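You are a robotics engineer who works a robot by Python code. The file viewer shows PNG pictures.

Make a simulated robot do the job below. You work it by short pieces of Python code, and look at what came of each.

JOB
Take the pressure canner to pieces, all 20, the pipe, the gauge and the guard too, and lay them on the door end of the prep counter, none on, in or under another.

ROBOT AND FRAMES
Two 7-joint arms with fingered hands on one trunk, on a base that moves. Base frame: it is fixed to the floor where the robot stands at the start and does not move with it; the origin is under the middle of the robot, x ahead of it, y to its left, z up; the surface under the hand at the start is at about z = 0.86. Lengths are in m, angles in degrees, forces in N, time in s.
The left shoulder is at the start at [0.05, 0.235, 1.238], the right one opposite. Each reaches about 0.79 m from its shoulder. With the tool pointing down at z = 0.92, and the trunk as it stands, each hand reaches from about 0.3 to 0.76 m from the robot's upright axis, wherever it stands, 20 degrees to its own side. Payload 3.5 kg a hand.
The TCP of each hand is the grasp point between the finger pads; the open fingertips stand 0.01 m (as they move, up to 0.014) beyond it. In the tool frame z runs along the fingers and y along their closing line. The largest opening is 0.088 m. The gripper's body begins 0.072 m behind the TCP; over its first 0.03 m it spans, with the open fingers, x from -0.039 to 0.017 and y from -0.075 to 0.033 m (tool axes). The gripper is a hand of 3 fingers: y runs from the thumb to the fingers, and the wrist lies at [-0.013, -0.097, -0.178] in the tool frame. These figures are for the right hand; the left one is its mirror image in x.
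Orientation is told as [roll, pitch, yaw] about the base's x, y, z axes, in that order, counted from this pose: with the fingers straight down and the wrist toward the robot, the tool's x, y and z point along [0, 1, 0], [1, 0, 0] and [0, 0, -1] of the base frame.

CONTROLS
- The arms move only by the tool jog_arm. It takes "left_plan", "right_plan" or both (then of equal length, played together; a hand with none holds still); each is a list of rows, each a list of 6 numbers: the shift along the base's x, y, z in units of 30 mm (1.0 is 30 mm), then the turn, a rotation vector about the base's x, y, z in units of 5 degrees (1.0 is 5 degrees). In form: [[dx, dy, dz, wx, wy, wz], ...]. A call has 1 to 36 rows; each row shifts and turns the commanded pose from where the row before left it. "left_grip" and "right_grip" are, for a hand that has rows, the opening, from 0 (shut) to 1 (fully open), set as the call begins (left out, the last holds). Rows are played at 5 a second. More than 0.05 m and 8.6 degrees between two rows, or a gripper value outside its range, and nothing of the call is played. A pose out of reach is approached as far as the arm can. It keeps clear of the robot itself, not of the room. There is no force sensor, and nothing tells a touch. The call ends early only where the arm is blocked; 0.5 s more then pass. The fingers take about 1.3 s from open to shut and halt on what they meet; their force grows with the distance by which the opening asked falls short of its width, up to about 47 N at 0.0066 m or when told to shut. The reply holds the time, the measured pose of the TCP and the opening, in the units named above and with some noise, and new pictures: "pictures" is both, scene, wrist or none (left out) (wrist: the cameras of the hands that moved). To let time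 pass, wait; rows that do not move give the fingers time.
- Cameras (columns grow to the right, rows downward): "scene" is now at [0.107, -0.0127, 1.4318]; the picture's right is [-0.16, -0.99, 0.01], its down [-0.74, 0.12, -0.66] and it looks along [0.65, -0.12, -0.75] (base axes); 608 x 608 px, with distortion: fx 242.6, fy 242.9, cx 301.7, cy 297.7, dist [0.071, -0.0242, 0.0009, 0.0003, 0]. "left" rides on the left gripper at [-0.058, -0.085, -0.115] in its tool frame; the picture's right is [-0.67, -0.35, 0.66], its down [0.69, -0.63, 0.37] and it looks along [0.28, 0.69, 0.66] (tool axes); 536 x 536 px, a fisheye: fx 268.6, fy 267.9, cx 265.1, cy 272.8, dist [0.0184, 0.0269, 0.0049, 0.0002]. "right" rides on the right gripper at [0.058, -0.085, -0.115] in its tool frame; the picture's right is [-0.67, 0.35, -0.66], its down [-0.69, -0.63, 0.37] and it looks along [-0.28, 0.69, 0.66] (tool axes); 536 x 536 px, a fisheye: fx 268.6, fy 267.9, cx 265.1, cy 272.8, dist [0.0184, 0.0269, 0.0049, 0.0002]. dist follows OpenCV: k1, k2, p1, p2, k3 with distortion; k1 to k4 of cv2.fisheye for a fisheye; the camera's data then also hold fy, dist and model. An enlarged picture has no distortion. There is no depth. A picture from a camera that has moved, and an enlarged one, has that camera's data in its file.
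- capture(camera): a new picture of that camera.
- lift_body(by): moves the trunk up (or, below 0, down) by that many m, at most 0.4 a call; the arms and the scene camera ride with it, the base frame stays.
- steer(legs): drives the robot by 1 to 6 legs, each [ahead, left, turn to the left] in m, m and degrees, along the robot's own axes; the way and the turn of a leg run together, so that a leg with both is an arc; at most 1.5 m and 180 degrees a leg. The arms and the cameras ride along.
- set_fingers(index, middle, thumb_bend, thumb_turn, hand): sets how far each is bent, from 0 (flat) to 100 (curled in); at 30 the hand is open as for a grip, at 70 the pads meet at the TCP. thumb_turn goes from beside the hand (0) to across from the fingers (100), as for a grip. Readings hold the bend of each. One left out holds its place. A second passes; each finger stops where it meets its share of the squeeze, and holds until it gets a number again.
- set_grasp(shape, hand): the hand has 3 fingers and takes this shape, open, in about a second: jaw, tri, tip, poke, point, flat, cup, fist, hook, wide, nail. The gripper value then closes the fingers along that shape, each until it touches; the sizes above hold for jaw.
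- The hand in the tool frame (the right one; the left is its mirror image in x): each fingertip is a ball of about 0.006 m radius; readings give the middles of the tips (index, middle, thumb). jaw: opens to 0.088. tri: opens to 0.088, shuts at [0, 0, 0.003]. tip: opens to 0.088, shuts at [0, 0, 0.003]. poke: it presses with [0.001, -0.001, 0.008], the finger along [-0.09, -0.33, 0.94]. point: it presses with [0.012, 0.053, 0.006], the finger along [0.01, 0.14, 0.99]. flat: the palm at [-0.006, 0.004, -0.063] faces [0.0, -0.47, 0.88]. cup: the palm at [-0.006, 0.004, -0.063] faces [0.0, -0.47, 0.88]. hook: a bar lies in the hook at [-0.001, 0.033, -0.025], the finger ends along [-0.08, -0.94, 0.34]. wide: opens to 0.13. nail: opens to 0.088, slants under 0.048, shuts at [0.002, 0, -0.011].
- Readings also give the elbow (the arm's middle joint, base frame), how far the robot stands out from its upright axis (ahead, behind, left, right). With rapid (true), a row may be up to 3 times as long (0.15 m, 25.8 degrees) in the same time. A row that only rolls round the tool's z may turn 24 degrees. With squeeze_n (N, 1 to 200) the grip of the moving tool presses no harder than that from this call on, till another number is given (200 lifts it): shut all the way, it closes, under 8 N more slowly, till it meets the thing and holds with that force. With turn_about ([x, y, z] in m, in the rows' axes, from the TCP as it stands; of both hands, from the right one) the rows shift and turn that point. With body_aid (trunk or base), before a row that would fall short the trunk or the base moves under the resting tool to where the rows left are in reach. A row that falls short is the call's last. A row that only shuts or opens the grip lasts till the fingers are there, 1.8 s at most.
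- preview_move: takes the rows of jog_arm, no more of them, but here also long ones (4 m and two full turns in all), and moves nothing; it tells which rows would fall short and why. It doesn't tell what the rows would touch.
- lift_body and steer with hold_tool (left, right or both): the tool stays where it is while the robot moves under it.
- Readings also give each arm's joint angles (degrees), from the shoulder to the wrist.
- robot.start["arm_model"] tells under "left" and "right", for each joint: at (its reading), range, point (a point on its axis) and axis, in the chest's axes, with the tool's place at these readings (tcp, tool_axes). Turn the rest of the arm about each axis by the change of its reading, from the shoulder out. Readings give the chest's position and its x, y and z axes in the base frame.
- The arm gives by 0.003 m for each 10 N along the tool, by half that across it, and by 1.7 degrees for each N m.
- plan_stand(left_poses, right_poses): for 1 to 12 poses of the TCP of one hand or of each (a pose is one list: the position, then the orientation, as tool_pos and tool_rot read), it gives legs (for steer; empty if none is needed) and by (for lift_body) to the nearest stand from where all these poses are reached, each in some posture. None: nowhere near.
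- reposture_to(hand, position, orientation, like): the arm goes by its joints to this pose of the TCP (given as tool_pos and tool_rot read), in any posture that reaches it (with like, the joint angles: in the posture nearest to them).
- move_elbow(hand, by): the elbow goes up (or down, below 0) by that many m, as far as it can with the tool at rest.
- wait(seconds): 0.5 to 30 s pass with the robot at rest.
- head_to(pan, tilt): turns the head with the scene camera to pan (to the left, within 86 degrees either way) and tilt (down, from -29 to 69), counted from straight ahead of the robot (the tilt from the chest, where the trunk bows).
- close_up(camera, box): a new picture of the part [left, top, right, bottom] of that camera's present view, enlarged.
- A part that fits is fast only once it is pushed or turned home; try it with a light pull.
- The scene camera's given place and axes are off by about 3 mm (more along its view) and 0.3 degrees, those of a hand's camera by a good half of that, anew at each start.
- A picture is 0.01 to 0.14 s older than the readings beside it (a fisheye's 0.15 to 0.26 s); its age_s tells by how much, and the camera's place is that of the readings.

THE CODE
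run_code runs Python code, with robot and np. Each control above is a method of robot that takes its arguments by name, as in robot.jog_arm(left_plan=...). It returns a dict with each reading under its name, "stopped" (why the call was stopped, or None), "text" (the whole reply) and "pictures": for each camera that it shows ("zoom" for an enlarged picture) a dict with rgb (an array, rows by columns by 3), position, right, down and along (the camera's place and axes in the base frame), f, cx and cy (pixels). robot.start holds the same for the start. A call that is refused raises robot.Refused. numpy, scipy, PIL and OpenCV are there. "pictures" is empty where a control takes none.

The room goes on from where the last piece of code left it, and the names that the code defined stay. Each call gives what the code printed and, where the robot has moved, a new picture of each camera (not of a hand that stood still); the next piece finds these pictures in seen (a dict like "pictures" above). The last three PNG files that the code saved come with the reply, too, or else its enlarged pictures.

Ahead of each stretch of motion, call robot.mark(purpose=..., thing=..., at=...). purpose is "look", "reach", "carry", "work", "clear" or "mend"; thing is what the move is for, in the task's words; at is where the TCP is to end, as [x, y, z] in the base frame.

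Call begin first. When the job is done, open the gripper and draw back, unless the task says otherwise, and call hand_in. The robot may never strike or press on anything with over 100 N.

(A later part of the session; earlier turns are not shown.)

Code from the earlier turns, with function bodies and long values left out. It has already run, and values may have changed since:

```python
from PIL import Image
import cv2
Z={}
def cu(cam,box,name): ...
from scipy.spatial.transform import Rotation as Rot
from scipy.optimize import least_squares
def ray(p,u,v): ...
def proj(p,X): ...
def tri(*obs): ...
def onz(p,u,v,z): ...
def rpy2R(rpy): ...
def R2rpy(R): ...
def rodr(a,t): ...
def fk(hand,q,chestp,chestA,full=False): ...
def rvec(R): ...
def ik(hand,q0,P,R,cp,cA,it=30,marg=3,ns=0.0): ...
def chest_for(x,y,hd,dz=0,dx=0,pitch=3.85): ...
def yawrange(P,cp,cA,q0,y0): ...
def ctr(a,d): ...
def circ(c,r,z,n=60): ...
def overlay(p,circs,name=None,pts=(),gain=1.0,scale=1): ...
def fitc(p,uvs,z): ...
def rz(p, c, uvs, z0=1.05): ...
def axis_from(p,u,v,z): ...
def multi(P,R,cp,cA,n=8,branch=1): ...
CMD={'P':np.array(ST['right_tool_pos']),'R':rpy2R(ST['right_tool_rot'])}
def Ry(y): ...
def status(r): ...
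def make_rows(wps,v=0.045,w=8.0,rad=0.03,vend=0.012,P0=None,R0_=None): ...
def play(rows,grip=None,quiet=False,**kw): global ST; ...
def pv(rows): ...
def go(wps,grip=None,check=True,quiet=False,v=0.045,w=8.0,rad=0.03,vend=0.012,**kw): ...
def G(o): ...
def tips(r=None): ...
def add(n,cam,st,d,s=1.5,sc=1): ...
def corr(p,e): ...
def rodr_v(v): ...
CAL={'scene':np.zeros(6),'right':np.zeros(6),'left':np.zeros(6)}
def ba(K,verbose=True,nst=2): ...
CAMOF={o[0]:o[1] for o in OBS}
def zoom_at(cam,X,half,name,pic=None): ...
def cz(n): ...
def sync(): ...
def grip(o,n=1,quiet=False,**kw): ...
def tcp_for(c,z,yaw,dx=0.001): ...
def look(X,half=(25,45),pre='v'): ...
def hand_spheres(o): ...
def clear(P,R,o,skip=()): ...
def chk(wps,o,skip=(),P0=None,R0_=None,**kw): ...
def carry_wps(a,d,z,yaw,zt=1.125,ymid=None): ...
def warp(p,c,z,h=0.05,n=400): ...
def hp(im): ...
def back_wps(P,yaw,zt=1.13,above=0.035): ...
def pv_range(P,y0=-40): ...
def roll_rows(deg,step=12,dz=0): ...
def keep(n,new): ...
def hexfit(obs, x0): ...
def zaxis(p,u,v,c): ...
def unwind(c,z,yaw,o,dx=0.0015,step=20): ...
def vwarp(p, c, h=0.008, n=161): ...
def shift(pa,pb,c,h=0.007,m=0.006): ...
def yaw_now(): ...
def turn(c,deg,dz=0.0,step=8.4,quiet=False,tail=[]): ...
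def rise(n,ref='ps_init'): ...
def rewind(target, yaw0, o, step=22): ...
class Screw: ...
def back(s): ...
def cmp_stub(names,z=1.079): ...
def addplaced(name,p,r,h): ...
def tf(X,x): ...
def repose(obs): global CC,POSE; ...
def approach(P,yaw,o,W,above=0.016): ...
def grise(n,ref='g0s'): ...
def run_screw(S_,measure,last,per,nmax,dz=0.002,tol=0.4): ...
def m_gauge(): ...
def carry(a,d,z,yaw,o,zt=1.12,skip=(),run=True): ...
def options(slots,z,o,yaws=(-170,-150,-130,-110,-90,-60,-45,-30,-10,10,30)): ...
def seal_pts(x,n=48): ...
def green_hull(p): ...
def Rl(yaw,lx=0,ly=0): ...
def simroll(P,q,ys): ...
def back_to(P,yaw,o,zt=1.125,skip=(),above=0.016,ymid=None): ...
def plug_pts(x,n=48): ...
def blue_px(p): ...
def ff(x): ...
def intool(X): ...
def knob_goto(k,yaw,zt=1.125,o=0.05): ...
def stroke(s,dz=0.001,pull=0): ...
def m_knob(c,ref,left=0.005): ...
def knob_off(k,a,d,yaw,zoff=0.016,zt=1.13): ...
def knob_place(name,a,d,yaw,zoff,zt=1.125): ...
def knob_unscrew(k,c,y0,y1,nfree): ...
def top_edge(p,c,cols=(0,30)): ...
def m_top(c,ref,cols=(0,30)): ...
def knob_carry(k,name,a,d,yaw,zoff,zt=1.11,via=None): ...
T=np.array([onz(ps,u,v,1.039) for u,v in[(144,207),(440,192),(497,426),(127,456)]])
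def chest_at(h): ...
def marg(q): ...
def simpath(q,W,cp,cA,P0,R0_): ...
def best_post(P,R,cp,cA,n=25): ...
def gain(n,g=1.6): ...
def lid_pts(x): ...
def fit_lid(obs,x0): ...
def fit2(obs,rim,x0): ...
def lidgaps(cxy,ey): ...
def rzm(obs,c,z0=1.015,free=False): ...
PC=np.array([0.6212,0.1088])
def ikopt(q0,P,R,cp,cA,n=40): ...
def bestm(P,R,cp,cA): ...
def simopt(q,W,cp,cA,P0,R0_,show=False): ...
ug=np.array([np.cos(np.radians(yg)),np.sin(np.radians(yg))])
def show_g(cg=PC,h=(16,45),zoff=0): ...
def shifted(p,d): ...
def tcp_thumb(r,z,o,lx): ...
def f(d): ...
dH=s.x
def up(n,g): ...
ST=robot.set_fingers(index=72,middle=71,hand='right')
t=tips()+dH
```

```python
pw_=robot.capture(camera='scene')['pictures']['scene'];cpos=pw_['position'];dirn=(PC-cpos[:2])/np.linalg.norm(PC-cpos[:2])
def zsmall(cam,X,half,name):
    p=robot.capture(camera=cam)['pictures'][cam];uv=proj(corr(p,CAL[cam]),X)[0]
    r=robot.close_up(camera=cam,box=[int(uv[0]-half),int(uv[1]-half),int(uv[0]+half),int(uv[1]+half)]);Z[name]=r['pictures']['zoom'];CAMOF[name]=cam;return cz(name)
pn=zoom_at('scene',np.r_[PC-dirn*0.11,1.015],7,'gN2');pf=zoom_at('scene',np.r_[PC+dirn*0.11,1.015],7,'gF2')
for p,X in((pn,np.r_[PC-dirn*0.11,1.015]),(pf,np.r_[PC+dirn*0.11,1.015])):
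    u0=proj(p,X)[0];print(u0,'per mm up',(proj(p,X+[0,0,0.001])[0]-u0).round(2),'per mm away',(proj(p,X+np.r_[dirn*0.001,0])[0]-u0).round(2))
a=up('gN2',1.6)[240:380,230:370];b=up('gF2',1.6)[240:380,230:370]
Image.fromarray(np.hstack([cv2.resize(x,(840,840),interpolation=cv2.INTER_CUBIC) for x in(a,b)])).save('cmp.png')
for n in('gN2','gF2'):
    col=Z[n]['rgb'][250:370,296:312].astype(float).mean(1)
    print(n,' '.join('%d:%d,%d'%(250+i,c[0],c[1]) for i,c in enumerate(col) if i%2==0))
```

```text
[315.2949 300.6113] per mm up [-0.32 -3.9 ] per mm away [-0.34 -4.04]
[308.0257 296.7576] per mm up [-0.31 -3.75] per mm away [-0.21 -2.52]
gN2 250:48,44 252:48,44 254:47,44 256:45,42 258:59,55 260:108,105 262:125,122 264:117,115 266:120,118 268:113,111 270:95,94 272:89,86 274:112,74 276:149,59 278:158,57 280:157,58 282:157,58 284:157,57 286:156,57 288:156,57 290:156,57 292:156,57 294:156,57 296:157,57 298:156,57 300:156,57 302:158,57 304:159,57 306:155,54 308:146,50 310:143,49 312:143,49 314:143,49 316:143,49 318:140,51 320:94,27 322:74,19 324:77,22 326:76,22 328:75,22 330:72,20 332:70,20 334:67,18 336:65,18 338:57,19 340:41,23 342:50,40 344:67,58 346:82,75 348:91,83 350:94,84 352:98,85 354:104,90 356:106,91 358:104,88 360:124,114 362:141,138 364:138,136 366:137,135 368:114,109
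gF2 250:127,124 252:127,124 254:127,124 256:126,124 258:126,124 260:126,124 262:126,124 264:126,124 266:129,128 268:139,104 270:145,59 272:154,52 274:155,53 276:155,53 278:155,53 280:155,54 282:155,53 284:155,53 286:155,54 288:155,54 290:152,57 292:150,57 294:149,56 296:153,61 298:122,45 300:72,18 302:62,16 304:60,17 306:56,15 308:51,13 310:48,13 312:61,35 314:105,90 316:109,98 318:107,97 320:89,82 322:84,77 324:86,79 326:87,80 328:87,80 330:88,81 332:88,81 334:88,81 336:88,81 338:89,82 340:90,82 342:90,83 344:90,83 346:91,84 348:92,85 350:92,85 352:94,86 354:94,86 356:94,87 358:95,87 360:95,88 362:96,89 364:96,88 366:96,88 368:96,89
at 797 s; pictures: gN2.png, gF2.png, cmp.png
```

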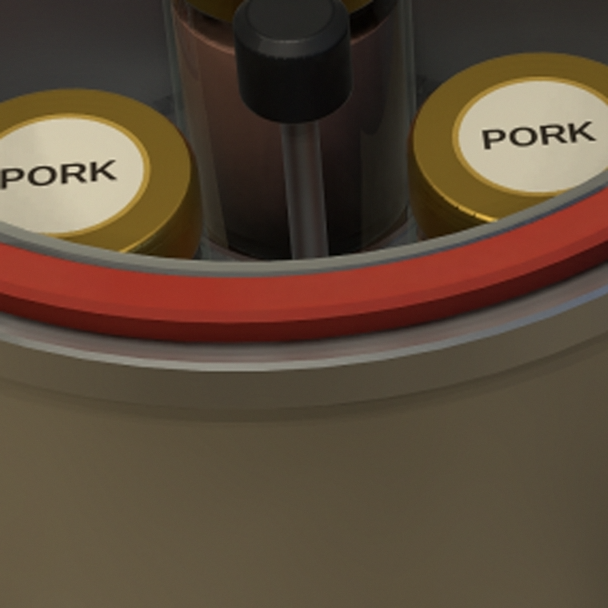

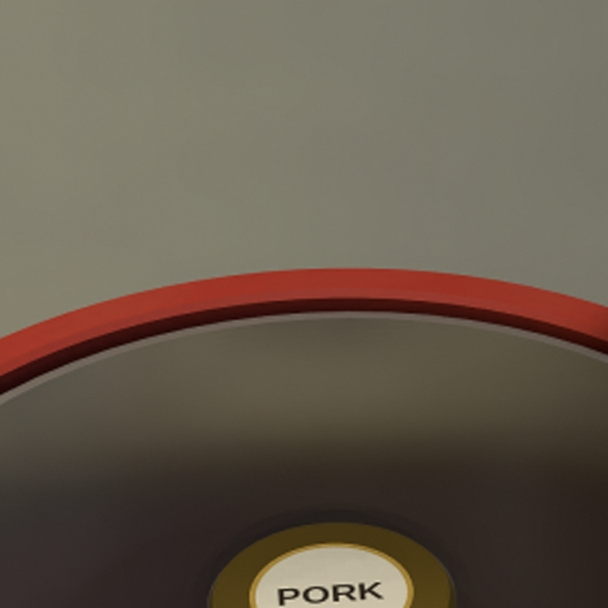

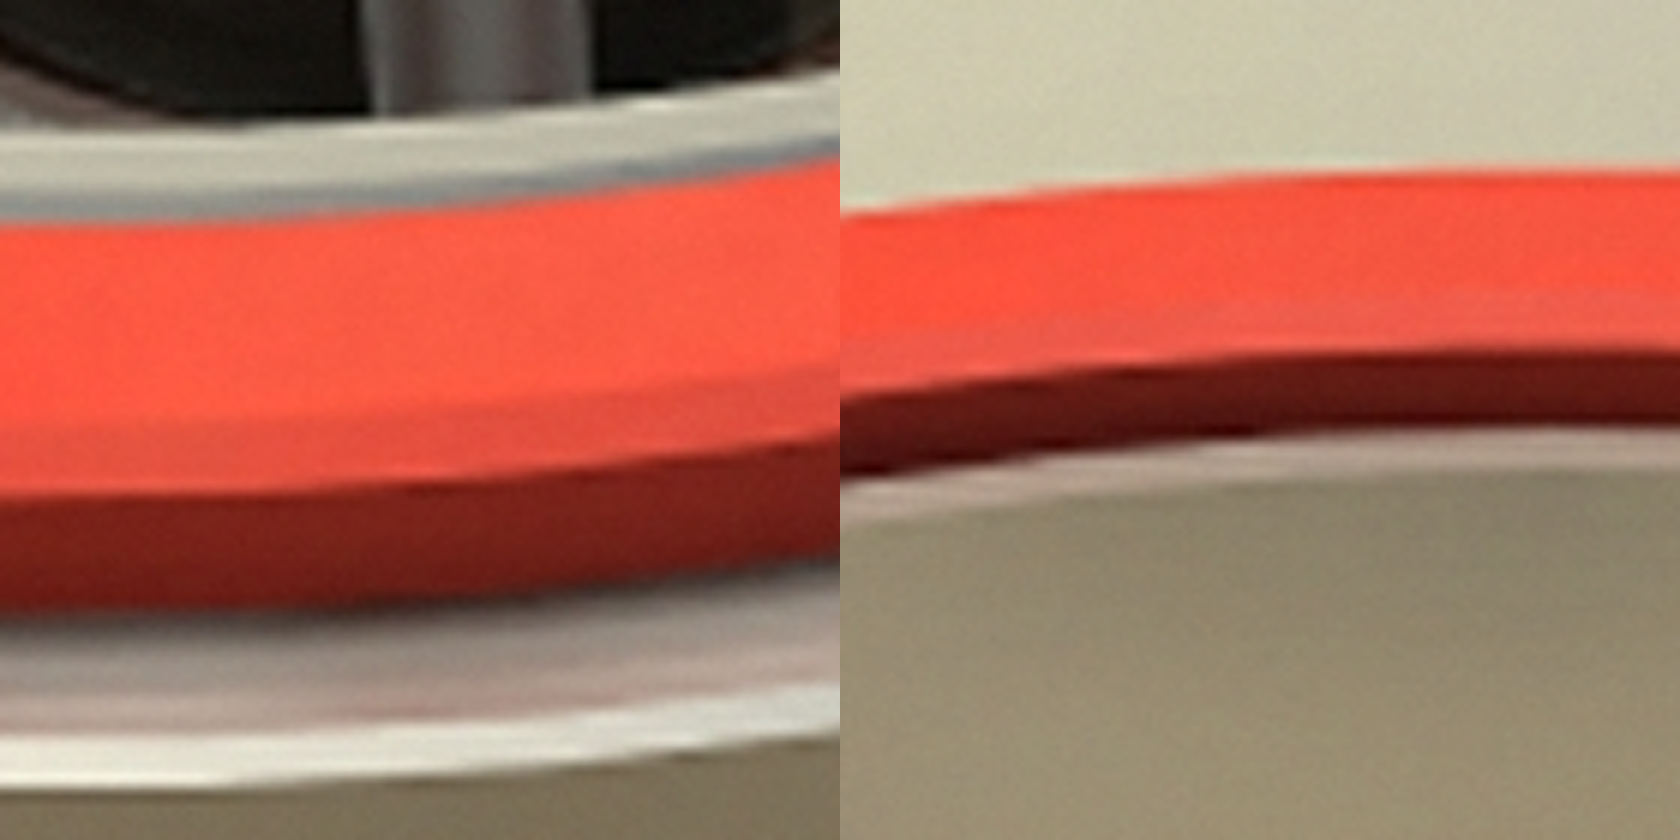

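```python
sync();c=CMD['P'].copy();yg2=-263
Ph=np.r_[PC+0.092*ug,1.034]+Ry(yg2)[:,0]*0.0015
robot.mark(purpose='mend',thing='gasket',at=list(Ph-[0,0,0.016]))
W=[(c+[0,0,0.028],Rl(-90,10)),(np.r_[PC+0.103*ug,1.068],-150),(np.r_[PC+0.097*ug,1.066],-210),(Ph+[0,0,0.018],yg2),(Ph,yg2)]
rows,_,_=make_rows(W,w=8.4,rad=0.02,vend=0.008);print(len(rows),pv(rows));print(chk(W,0.04,('pot',),w=8.4,rad=0.02))
cp,cA,_,_=chest_at(ST['robot x, y, heading'][2]);print(simopt(np.array(ST['right_joint angles']),W,cp,cA,c,CMD['R']))
```

```text
25 every row is in reach
rows 24 fingers (0.069, 'studkNR', 10) body (0.076, 'wall', 13) | every row is in reach
0.069
(array([ -8.2976,  80.8029,  18.2796,  92.83  , -95.5334,  85.6451, 104.7934]), True, array([58., 48., 33., 44., 32., 27., 67.]))
at 797 s; pictures: scene
```

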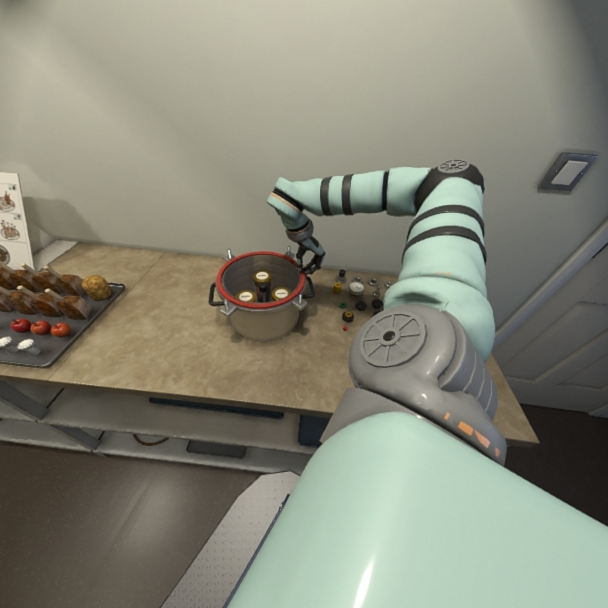

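```python
W=[(c+[0,0,0.02],Rl(-95,10)),(np.r_[PC+0.105*ug,1.052],-150),(np.r_[PC+0.097*ug,1.05],-210),(Ph+[0,0,0.006],yg2),(Ph-[0,0,0.003],yg2)]
go(W,w=8.4,rad=0.02,vend=0.008,quiet=True)
ST=robot.set_fingers(index=78,middle=77,thumb_bend=49,hand='right');status(ST)
print([l for l in ST['text'].split('\n') if 'reach' in l or 'allow' in l])
ps,pr=show_g(PC,h=(7,40))
zoom_at('right',np.r_[T[1][:2],1.03],45,'stFR');zoom_at('right',np.r_[T[0][:2],1.03],45,'stFL')
print(proj(cz('stFR'),T[1]),proj(cz('stFL'),T[0]))
overlay(ps,[],'vs',tips(),gain=2.0);overlay(pr,[(PC,0.1003,1.015)],'vr',tips(),gain=1.8)
Image.fromarray(np.hstack([up('stFR',1.5),up('stFL',1.5)])).save('cmp.png')
```

```text
t 803.5 stop None P [0.6328, 0.0176, 1.0303] [0.3, 0.0, 97.4] open 0.0078 q [5.8, 113.0, -30.5, 93.6, -38.8, 54.2, 87.9] elb [0.4505, -0.2398, 1.3341]
   tips [[0.005, -0.0016, 0.0005], [-0.0088, -0.0013, -0.0011], [-0.002, -0.0225, 0.0034]] bend [73.0, 73.0, 68.0, 100.0]
[]
tips r,z [0.0937 0.0936 0.1144] [1.0298 1.0314 1.0269]
[[297.6985 236.7049]] [[290.6703 258.0901]]
at 803 s; pictures: scene, right, vs.png, vr.png, cmp.png
```

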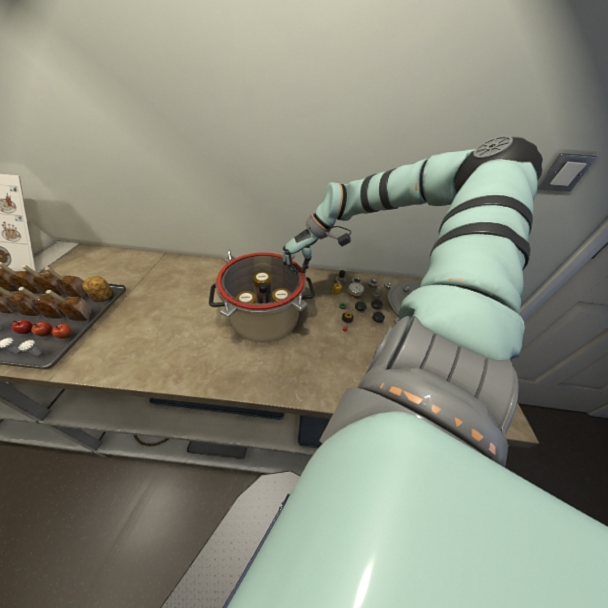

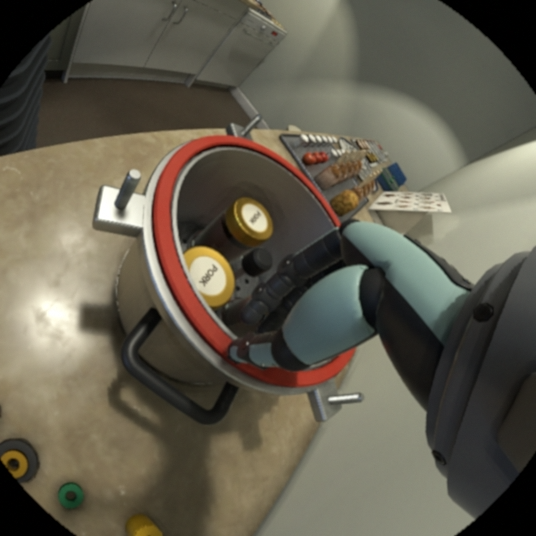

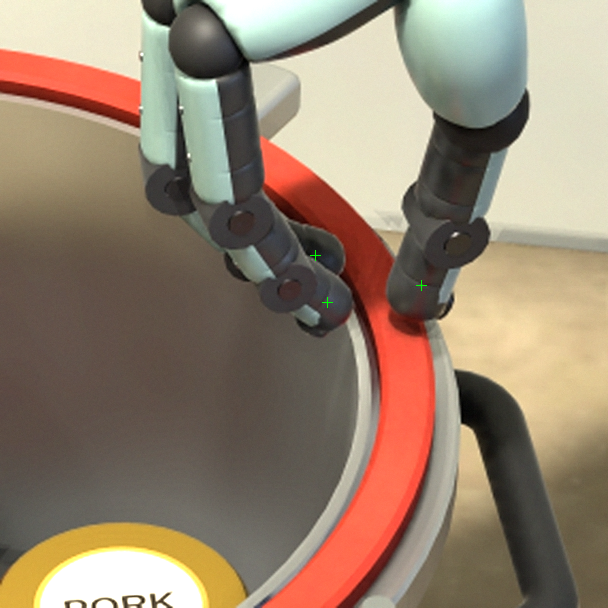

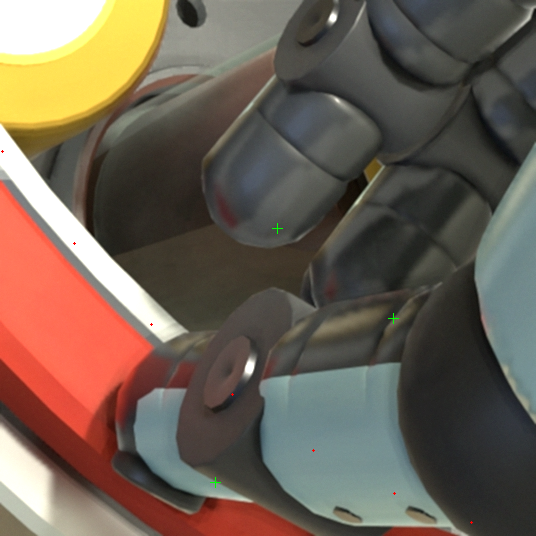

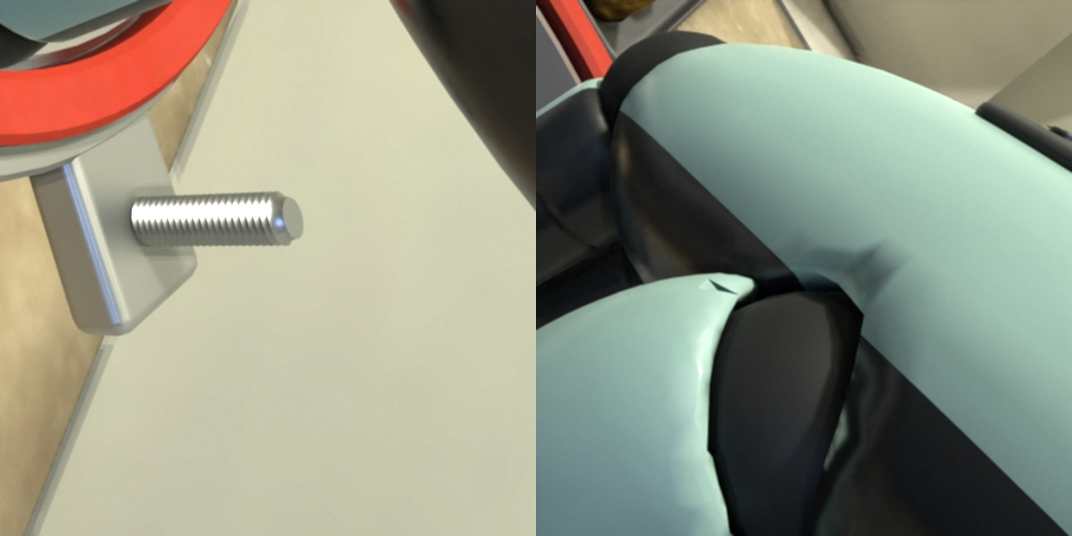

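```python
zoom_at('right',np.r_[T[2][:2],1.03],45,'stNR');zoom_at('right',np.r_[T[3][:2],1.03],45,'stNL')
print(proj(cz('stNR'),T[2]),proj(cz('stNL'),T[3]))
Image.fromarray(np.hstack([up('stNR',1.3),up('stNL',1.3)])).save('cmp.png')
r=robot.capture(camera='right');print({k:v for k,v in r.items() if k.startswith('right_')})
print(ST['text'])
```

```text
[[341.513  256.2864]] [[310.1268 266.5906]]
{}
time_s: 803.5
left_tool_pos: [0.0853, 0.5392, 1.2402]
left_tool_rot: [0.0, 0.2, 52.0]
left_opening: 0.0879
left_shape: jaw
left_bend: [30.0, 30.0, 30.0, 97.0]
left_fingertips: [[-0.0055, 0.0491, 0.0018], [0.0088, 0.0506, 0.0027], [0.0004, -0.0508, 0.001]]
left_joint angles: [79.1, 79.0, -38.0, 118.3, 118.8, -114.5, 94.4]
left_elbow: [-0.2491, 0.4991, 1.2998]
right_tool_pos: [0.6328, 0.0176, 1.0303]
right_tool_rot: [0.3, 0.0, 97.4]
right_opening: 0.0078
right_shape: fingers
right_bend: [73.0, 73.0, 68.0, 100.0]
right_fingertips: [[0.005, -0.0016, 0.0005], [-0.0088, -0.0013, -0.0011], [-0.002, -0.0225, 0.0034]]
right_joint angles: [5.8, 113.0, -30.5, 93.6, -38.8, 54.2, 87.9]
right_elbow: [0.4505, -0.2398, 1.3341]
trunk travel left (down, up): [-0.304, 0.151]
robot x, y, heading: [0.0026, 0.0308, 51.8]
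stands out: [0.513, 0.262, 0.552, 0.637]
chest position: [-0.0023, 0.0254, 1.2279]
chest axes: [[0.6153, 0.7857, -0.0636], [-0.7873, 0.6166, 0.0008], [0.0398, 0.0496, 0.998]]
head pan, tilt: [-54.9, 42.0]
at 803 s; pictures: stNR.png, stNL.png, cmp.png
```

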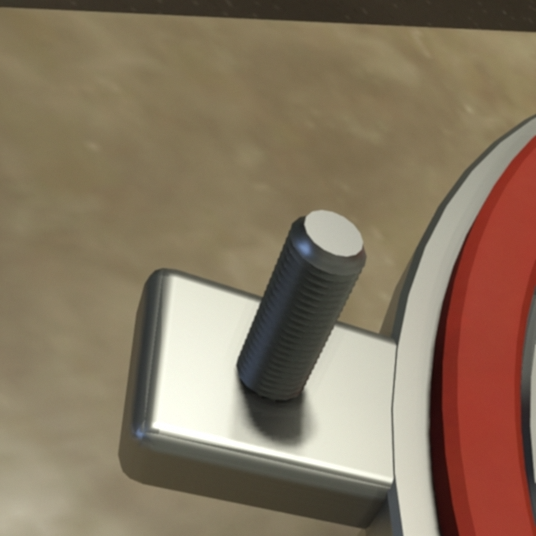

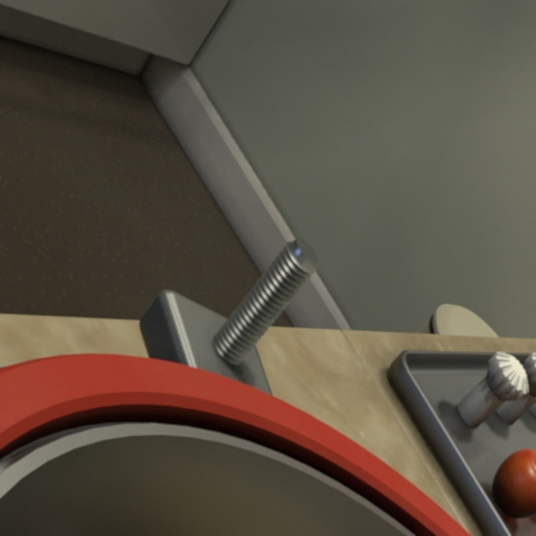

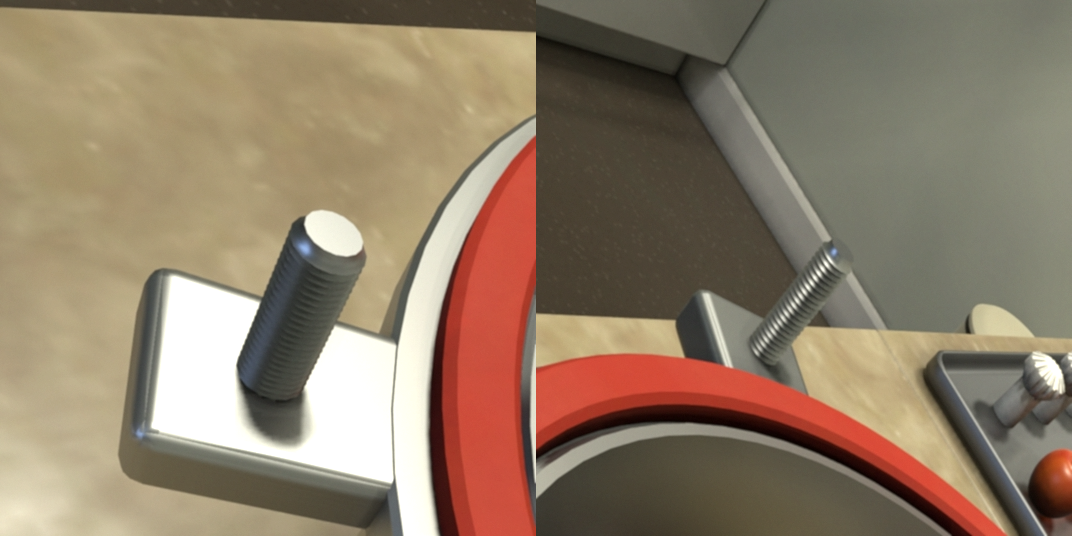

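```python
def fit_off(studs,lip=()):
    def f(d):
        r=[]
        for n,i,u,v in studs:
            p=shifted(cz(n),d);o,dd_=ray(p,u,v);X=T[i]-o;e=X-dd_*(X@dd_);r+=list(e)
        for n,u,v in lip: r.append(0.7*(np.linalg.norm(onz(shifted(cz(n),d),u,v,1.015)[:2]-PC)-0.1003))
        return np.array(r)*1000
    s=least_squares(f,[0,0,0],x_scale=1e-3);print('hand offset mm',(s.x*1000).round(1),s.fun.round(1));return s.x
dH=fit_off([('stFR',1,292,218),('stNR',2,334,232),('stNL',3,304,254)],[('vr',0,124),('vr',90,235),('vr',188,331),('stNL',180,436)])
def tt():
    t=tips()+dH;print('true tips r,z',np.linalg.norm(t[:,:2]-PC,axis=1).round(4),t[:,2].round(4))
tt()
ST=robot.set_fingers(index=79,middle=78,hand='right');status(ST);tt()
ps,pr=look(np.array(ST['right_tool_pos'])+np.r_[ug*0.012,-0.005],(7,40));gain('vs',2);gain('vr',1.8)
```

```text
hand offset mm [ 2.8 -1.4 -0.3] [-0.1  0.1 -0.1 -0.1  0.1  0.1  0.1  0.2  0.3 -0.2 -0.1 -0.1  0.2]
true tips r,z [0.0954 0.0957 0.1163] [1.0296 1.0311 1.0266]
t 804.4 stop None P [0.6328, 0.0176, 1.0303] [0.3, 0.0, 97.4] open 0.0149 q [5.8, 113.0, -30.5, 93.6, -38.8, 54.2, 87.9] elb [0.4505, -0.2398, 1.3341]
   tips [[0.005, -0.0016, 0.0005], [-0.0092, -0.0015, -0.0012], [-0.0013, -0.0303, 0.0034]] bend [73.0, 74.0, 55.0, 100.0]
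true tips r,z [0.0954 0.0959 0.1241] [1.0296 1.0312 1.0266]
at 804 s; pictures: scene, right, vs.png, vr.png
```

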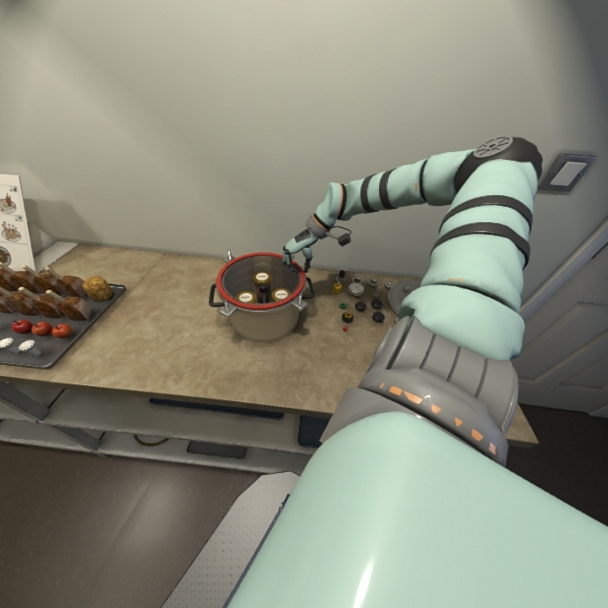

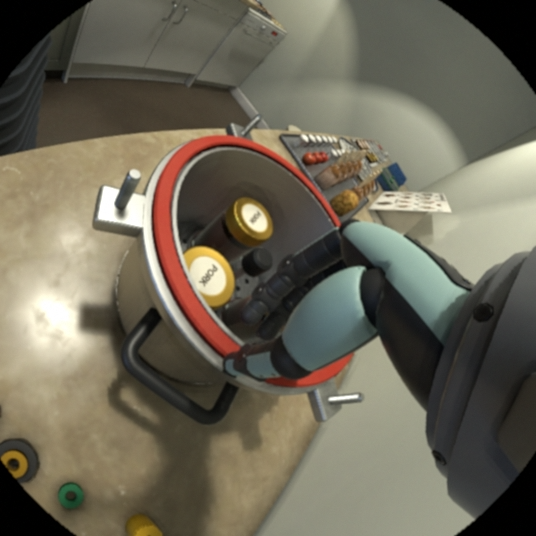

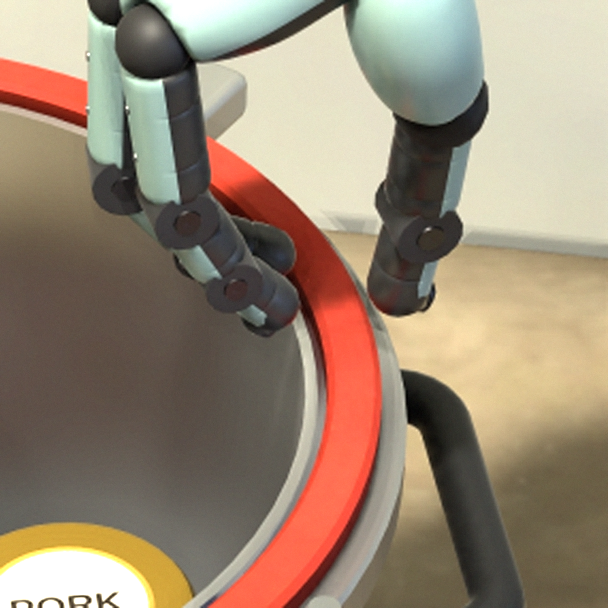

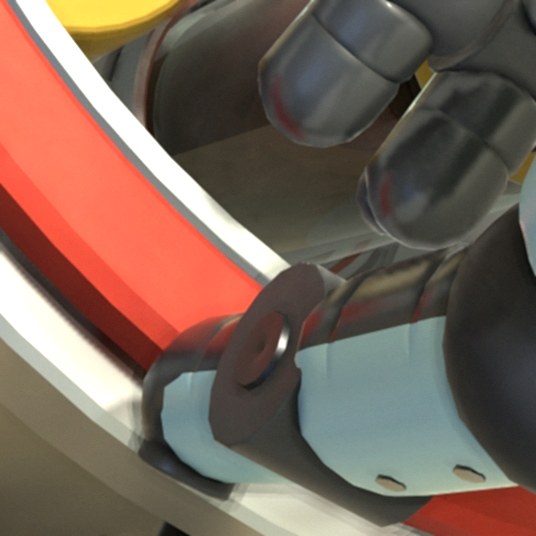

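```python
ST=robot.set_fingers(index=79,middle=78,hand='right');status(ST);tt()
ps,pr=look(np.array(ST['right_tool_pos'])+np.r_[ug*0.012,-0.005],(7,40));gain('vs',2);gain('vr',1.8)
```

```text
t 805.4 stop None P [0.6328, 0.0176, 1.0303] [0.3, 0.0, 97.4] open 0.0178 q [5.8, 113.0, -30.5, 93.6, -38.8, 54.2, 87.9] elb [0.4505, -0.2398, 1.3341]
   tips [[0.005, -0.0016, 0.0005], [-0.0089, -0.0027, -0.0043], [-0.0033, -0.032, 0.0027]] bend [73.0, 75.0, 53.0, 100.0]
true tips r,z [0.0954 0.0971 0.1258] [1.0296 1.0343 1.0273]
at 805 s; pictures: scene, vs.png, vr.png
```

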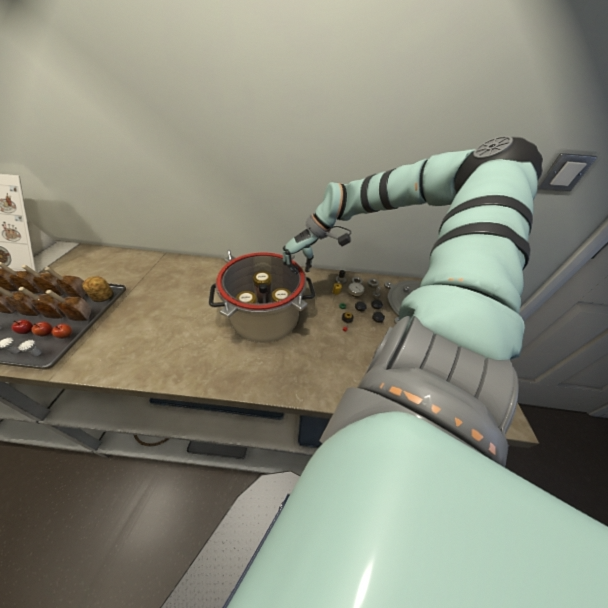

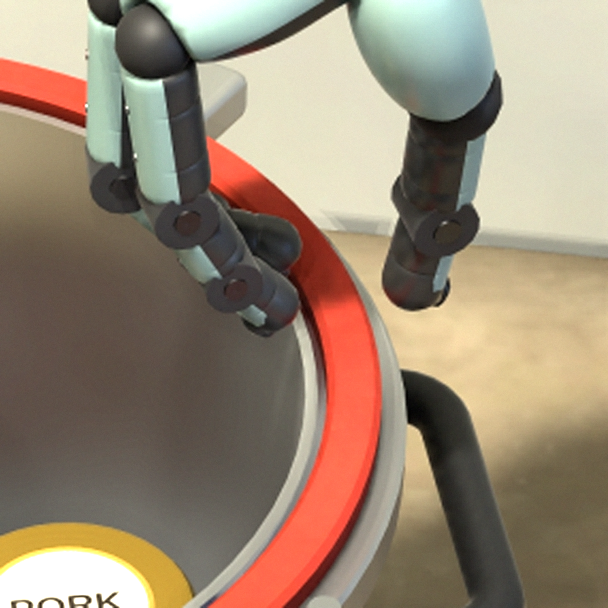

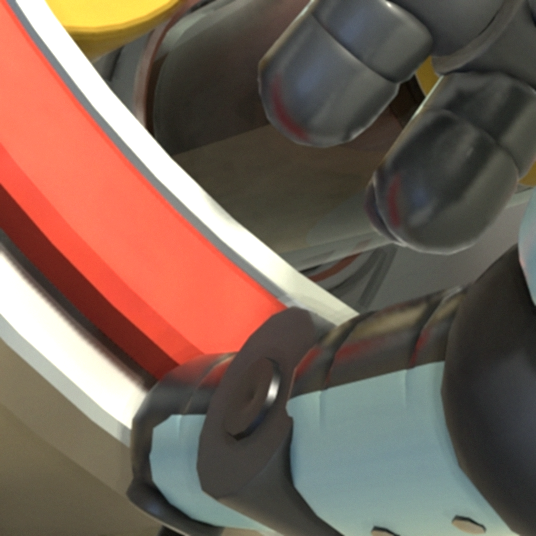

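```python
rv=np.degrees(Rot.from_matrix(Rl(yg2,3)@rpy2R(ST['right_tool_rot']).T).as_rotvec())/5
xt=Ry(yg2)[:,0]
off=(np.array(ST['right_tool_pos'])+dH)[:2]-PC;tang=off@xt[:2];print('tangential',tang)
play([list((np.r_[-ug*0.001,-0.003]+xt*(0.004-tang))*f/0.03)+list(rv*f) for f in(0.5,0.5)],squeeze_n=10,quiet=True)
ST=robot.set_fingers(index=60,hand='right');status(ST);tt()
ps,pr=look(np.array(ST['right_tool_pos'])+np.r_[ug*0.012,-0.005],(7,40));gain('vs',2);gain('vr',1.8)
```

```text
tangential -0.0030498807953735487
t 807.6 stop None P [0.6239, 0.0176, 1.0268] [-0.1, 2.9, 96.8] open 0.032 q [5.4, 113.6, -29.4, 96.2, -43.2, 52.3, 93.7] elb [0.4482, -0.239, 1.3344]
   tips [[0.0049, 0.0149, 0.0029], [-0.0088, -0.0062, -0.0094], [-0.0031, -0.0307, 0.0023]] bend [61.0, 78.0, 53.0, 100.0]
true tips r,z [0.0786 0.0984 0.1234] [1.0229 1.0362 1.0258]
at 808 s; pictures: scene, right, vs.png, vr.png
```

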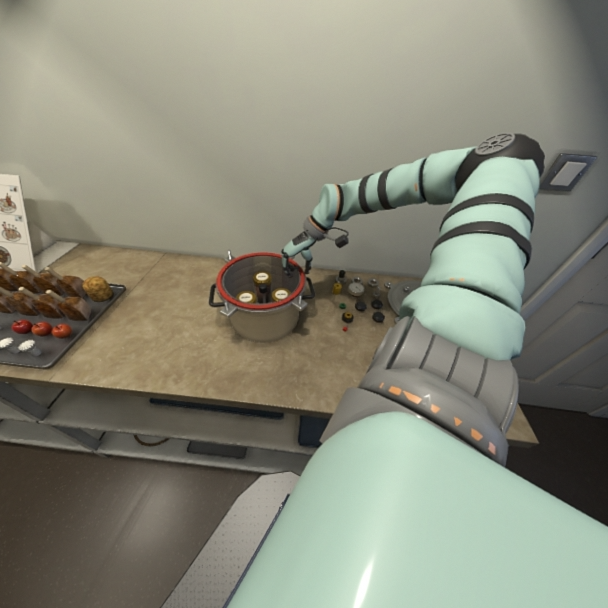

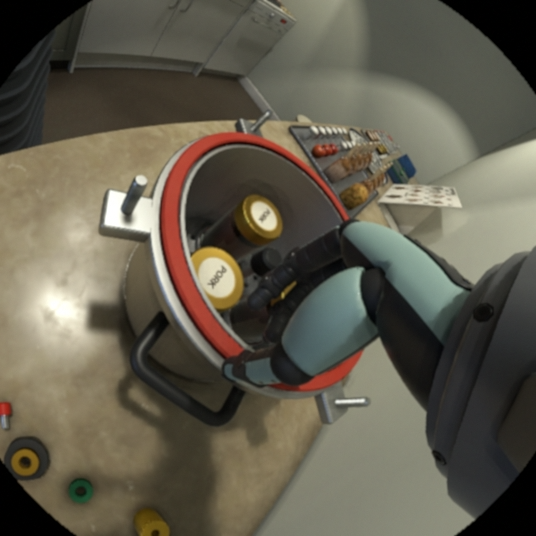

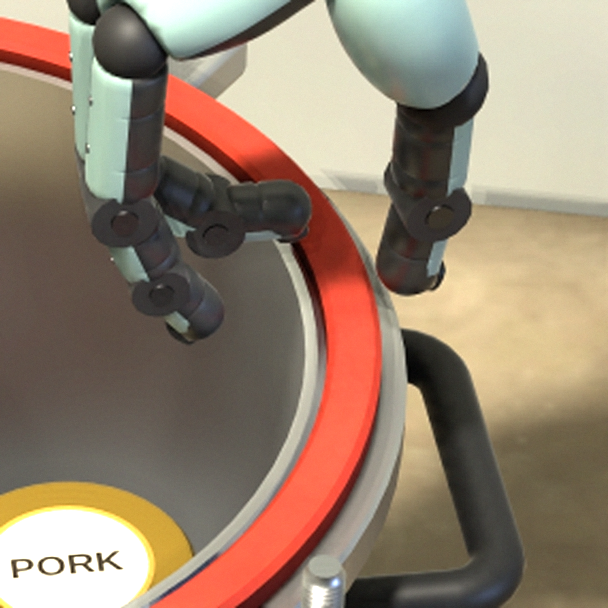

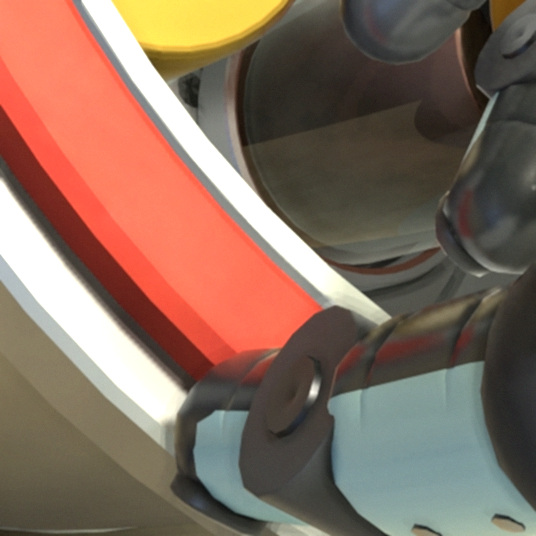

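```python
ST=robot.set_fingers(middle=75.3,hand='right');status(ST);tt()
ps,pr=look(np.array(ST['right_tool_pos'])+np.r_[ug*0.012,-0.005],(7,40));gain('vs',2);gain('vr',1.8)
zoom_at('right',np.r_[T[1][:2],1.03],45,'stFR');zoom_at('right',np.r_[T[2][:2],1.03],45,'stNR');zoom_at('right',np.r_[T[3][:2],1.03],45,'stNL')
print(proj(cz('stFR'),T[1]),proj(cz('stNR'),T[2]),proj(cz('stNL'),T[3]))
overlay(ps,[],'vs',tips()+dH,gain=2.0);gain('vr',1.8)
Image.fromarray(np.hstack([up('stFR',1.3),up('stNR',1.3),up('stNL',1.3)])).save('cmp.png')
```

```text
t 808.5 stop None P [0.6239, 0.0176, 1.0268] [-0.1, 2.9, 96.8] open 0.0323 q [5.4, 113.6, -29.4, 96.2, -43.2, 52.3, 93.7] elb [0.4482, -0.239, 1.3344]
   tips [[0.0051, 0.0172, 0.0028], [-0.0095, -0.0018, -0.0039], [-0.0034, -0.0301, 0.0028]] bend [60.0, 75.0, 52.0, 100.0]
true tips r,z [0.0763 0.0943 0.1229] [1.0229 1.0305 1.0253]
[[294.5673 237.093 ]] [[341.1492 254.799 ]] [[307.9663 265.4994]]
at 809 s; pictures: scene, vs.png, vr.png, cmp.png
```

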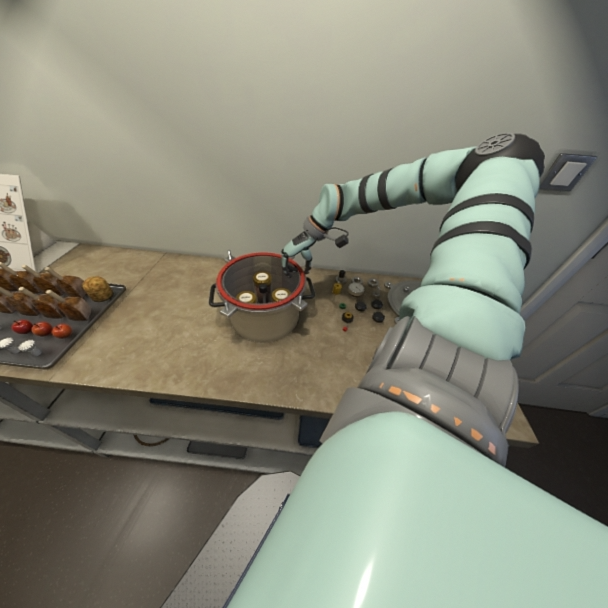

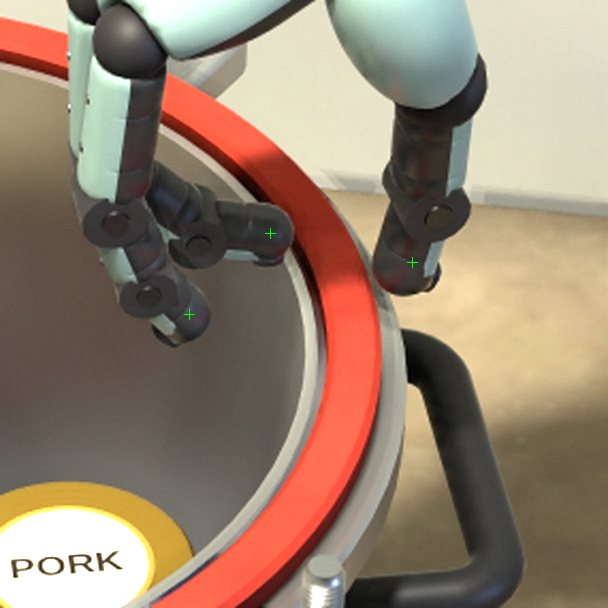

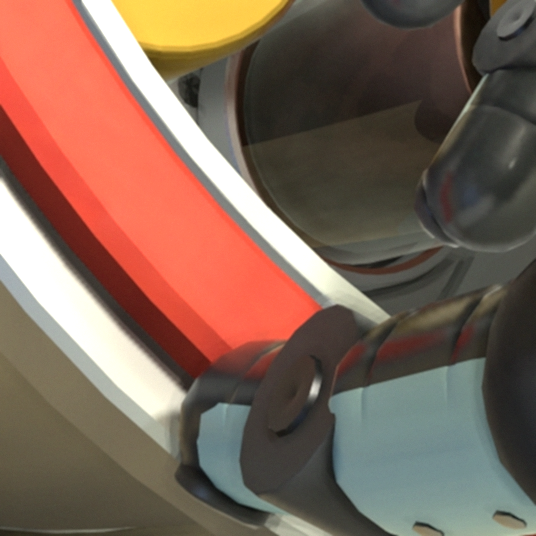

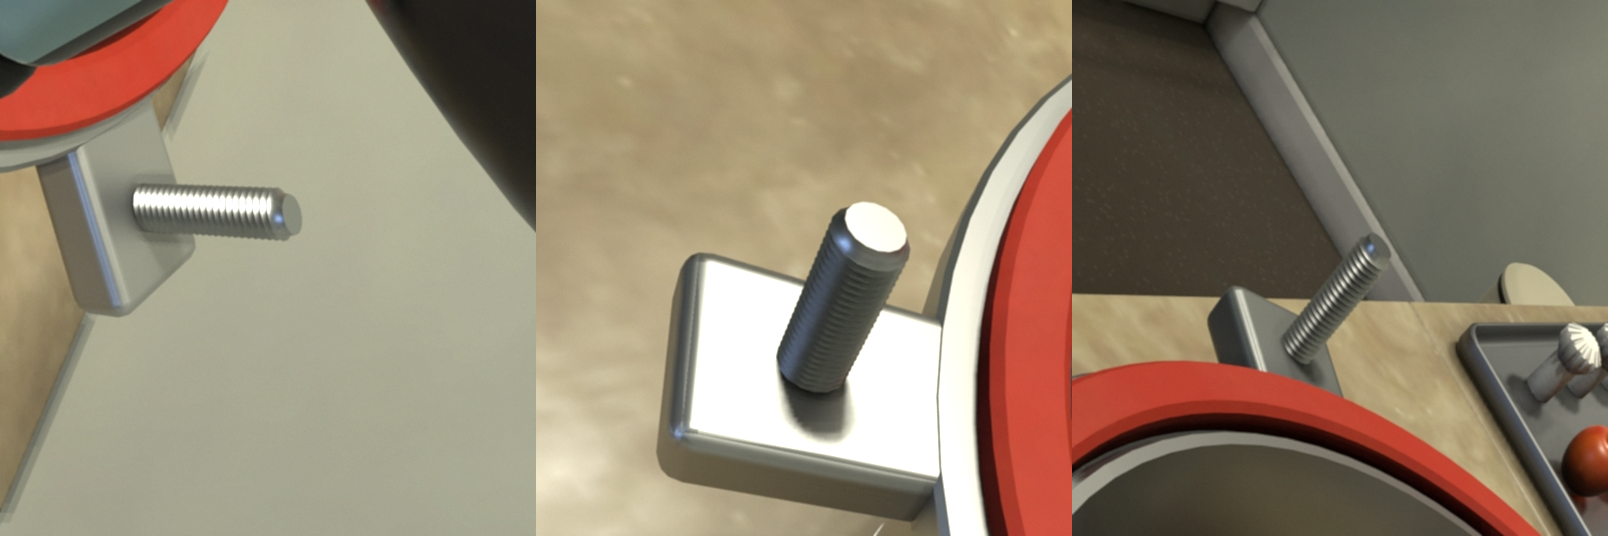

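```python
dH=fit_off([('stFR',1,291,214),('stNR',2,340,226),('stNL',3,305,250)],[('vr',110,0),('vr',220,172),('vr',340,280)])
ST=robot.set_fingers(middle=76.3,hand='right');print(ST['right_fingertips'],ST['right_bend'])
mid=np.array([-0.009,-0.0035,-0.0058]);print('middle read',ST['right_fingertips'][1])
mid=0.5*(mid+np.array(ST['right_fingertips'][1]))
Rn=Rl(yg2,7);xt=Ry(yg2)[:,0]
tgt=np.r_[PC+0.0965*ug,1.0213]-xt*0.002-Rn@mid-dH
e=tgt-np.array(ST['right_tool_pos']);rv=np.degrees(Rot.from_matrix(Rn@rpy2R(ST['right_tool_rot']).T).as_rotvec())/5;print(e)
play([list(np.r_[e[:2]*f,e[2]*g]/0.03)+list(rv*f) for f,g in((0.45,0.15),(0.45,0.3),(0.1,0.3),(0,0.15),(0,0.1))]);tt()
ps,pr=look(np.array(ST['right_tool_pos'])+np.r_[ug*0.012,-0.003],(7,40));gain('vs',2);gain('vr',1.8)
```

```text
hand offset mm [ 2.8 -2.  -0.5] [ 0.  -0.2 -0.1 -0.1 -0.   0.   0.1  0.   0.  -0.4  0.6  0. ]
[[0.0051, 0.0172, 0.0028], [-0.009, -0.0028, -0.0063], [-0.0034, -0.0301, 0.0028]] [60.0, 76.0, 52.0, 100.0]
middle read [-0.009, -0.0028, -0.0063]
[-0.001  -0.001  -0.0114]
t 810.7 stop None P [0.6228, 0.0169, 1.0156] [0.0, 6.9, 96.9] open 0.0323 q [5.3, 110.4, -26.3, 96.7, -55.3, 54.5, 102.0] elb [0.4552, -0.2423, 1.3205]
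   tips [[0.0051, 0.0172, 0.0028], [-0.009, -0.0028, -0.0063], [-0.0034, -0.0301, 0.0028]] bend [60.0, 76.0, 52.0, 100.0]
true tips r,z [0.078  0.0958 0.124 ] [1.0103 1.0217 1.016 ]
at 811 s; pictures: scene, right, vs.png, vr.png
```

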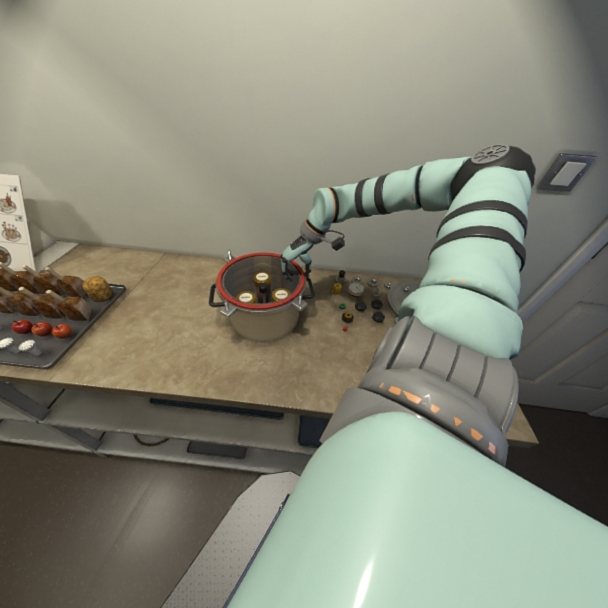

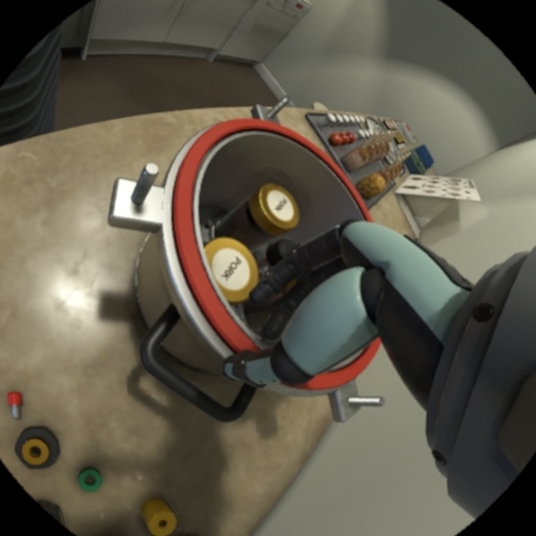

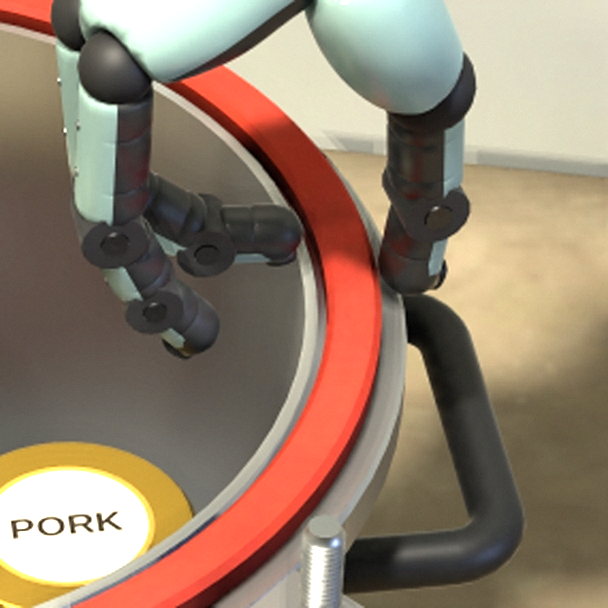

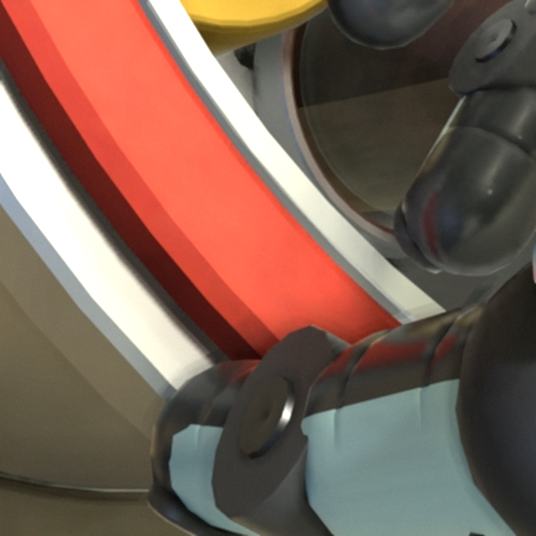

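```python
play([list(np.r_[ug*d,z]/0.03)+[0,0,0] for d,z in((0.0002,0.0008),(0.0016,0.0001),(0.0012,-0.0006),(0.0012,-0.0008),(0.0015,-0.0002),(0.0013,0))],squeeze_n=3);tt()
ps,pr=look(np.array(ST['right_tool_pos'])+np.r_[ug*0.012,-0.003],(7,40));gain('vs',2);gain('vr',1.8)
```

```text
t 812.3 stop None P [0.6246, 0.0101, 1.0159] [-0.1, 6.9, 96.9] open 0.0329 q [4.4, 111.9, -27.5, 96.5, -51.9, 53.5, 99.3] elb [0.4525, -0.2418, 1.3286]
   tips [[0.0051, 0.0172, 0.0028], [-0.009, -0.0028, -0.0063], [-0.0027, -0.0313, 0.0033]] bend [60.0, 76.0, 51.0, 100.0]
true tips r,z [0.0847 0.1028 0.1322] [1.0106 1.022  1.0159]
at 812 s; pictures: scene, right, vs.png, vr.png
```

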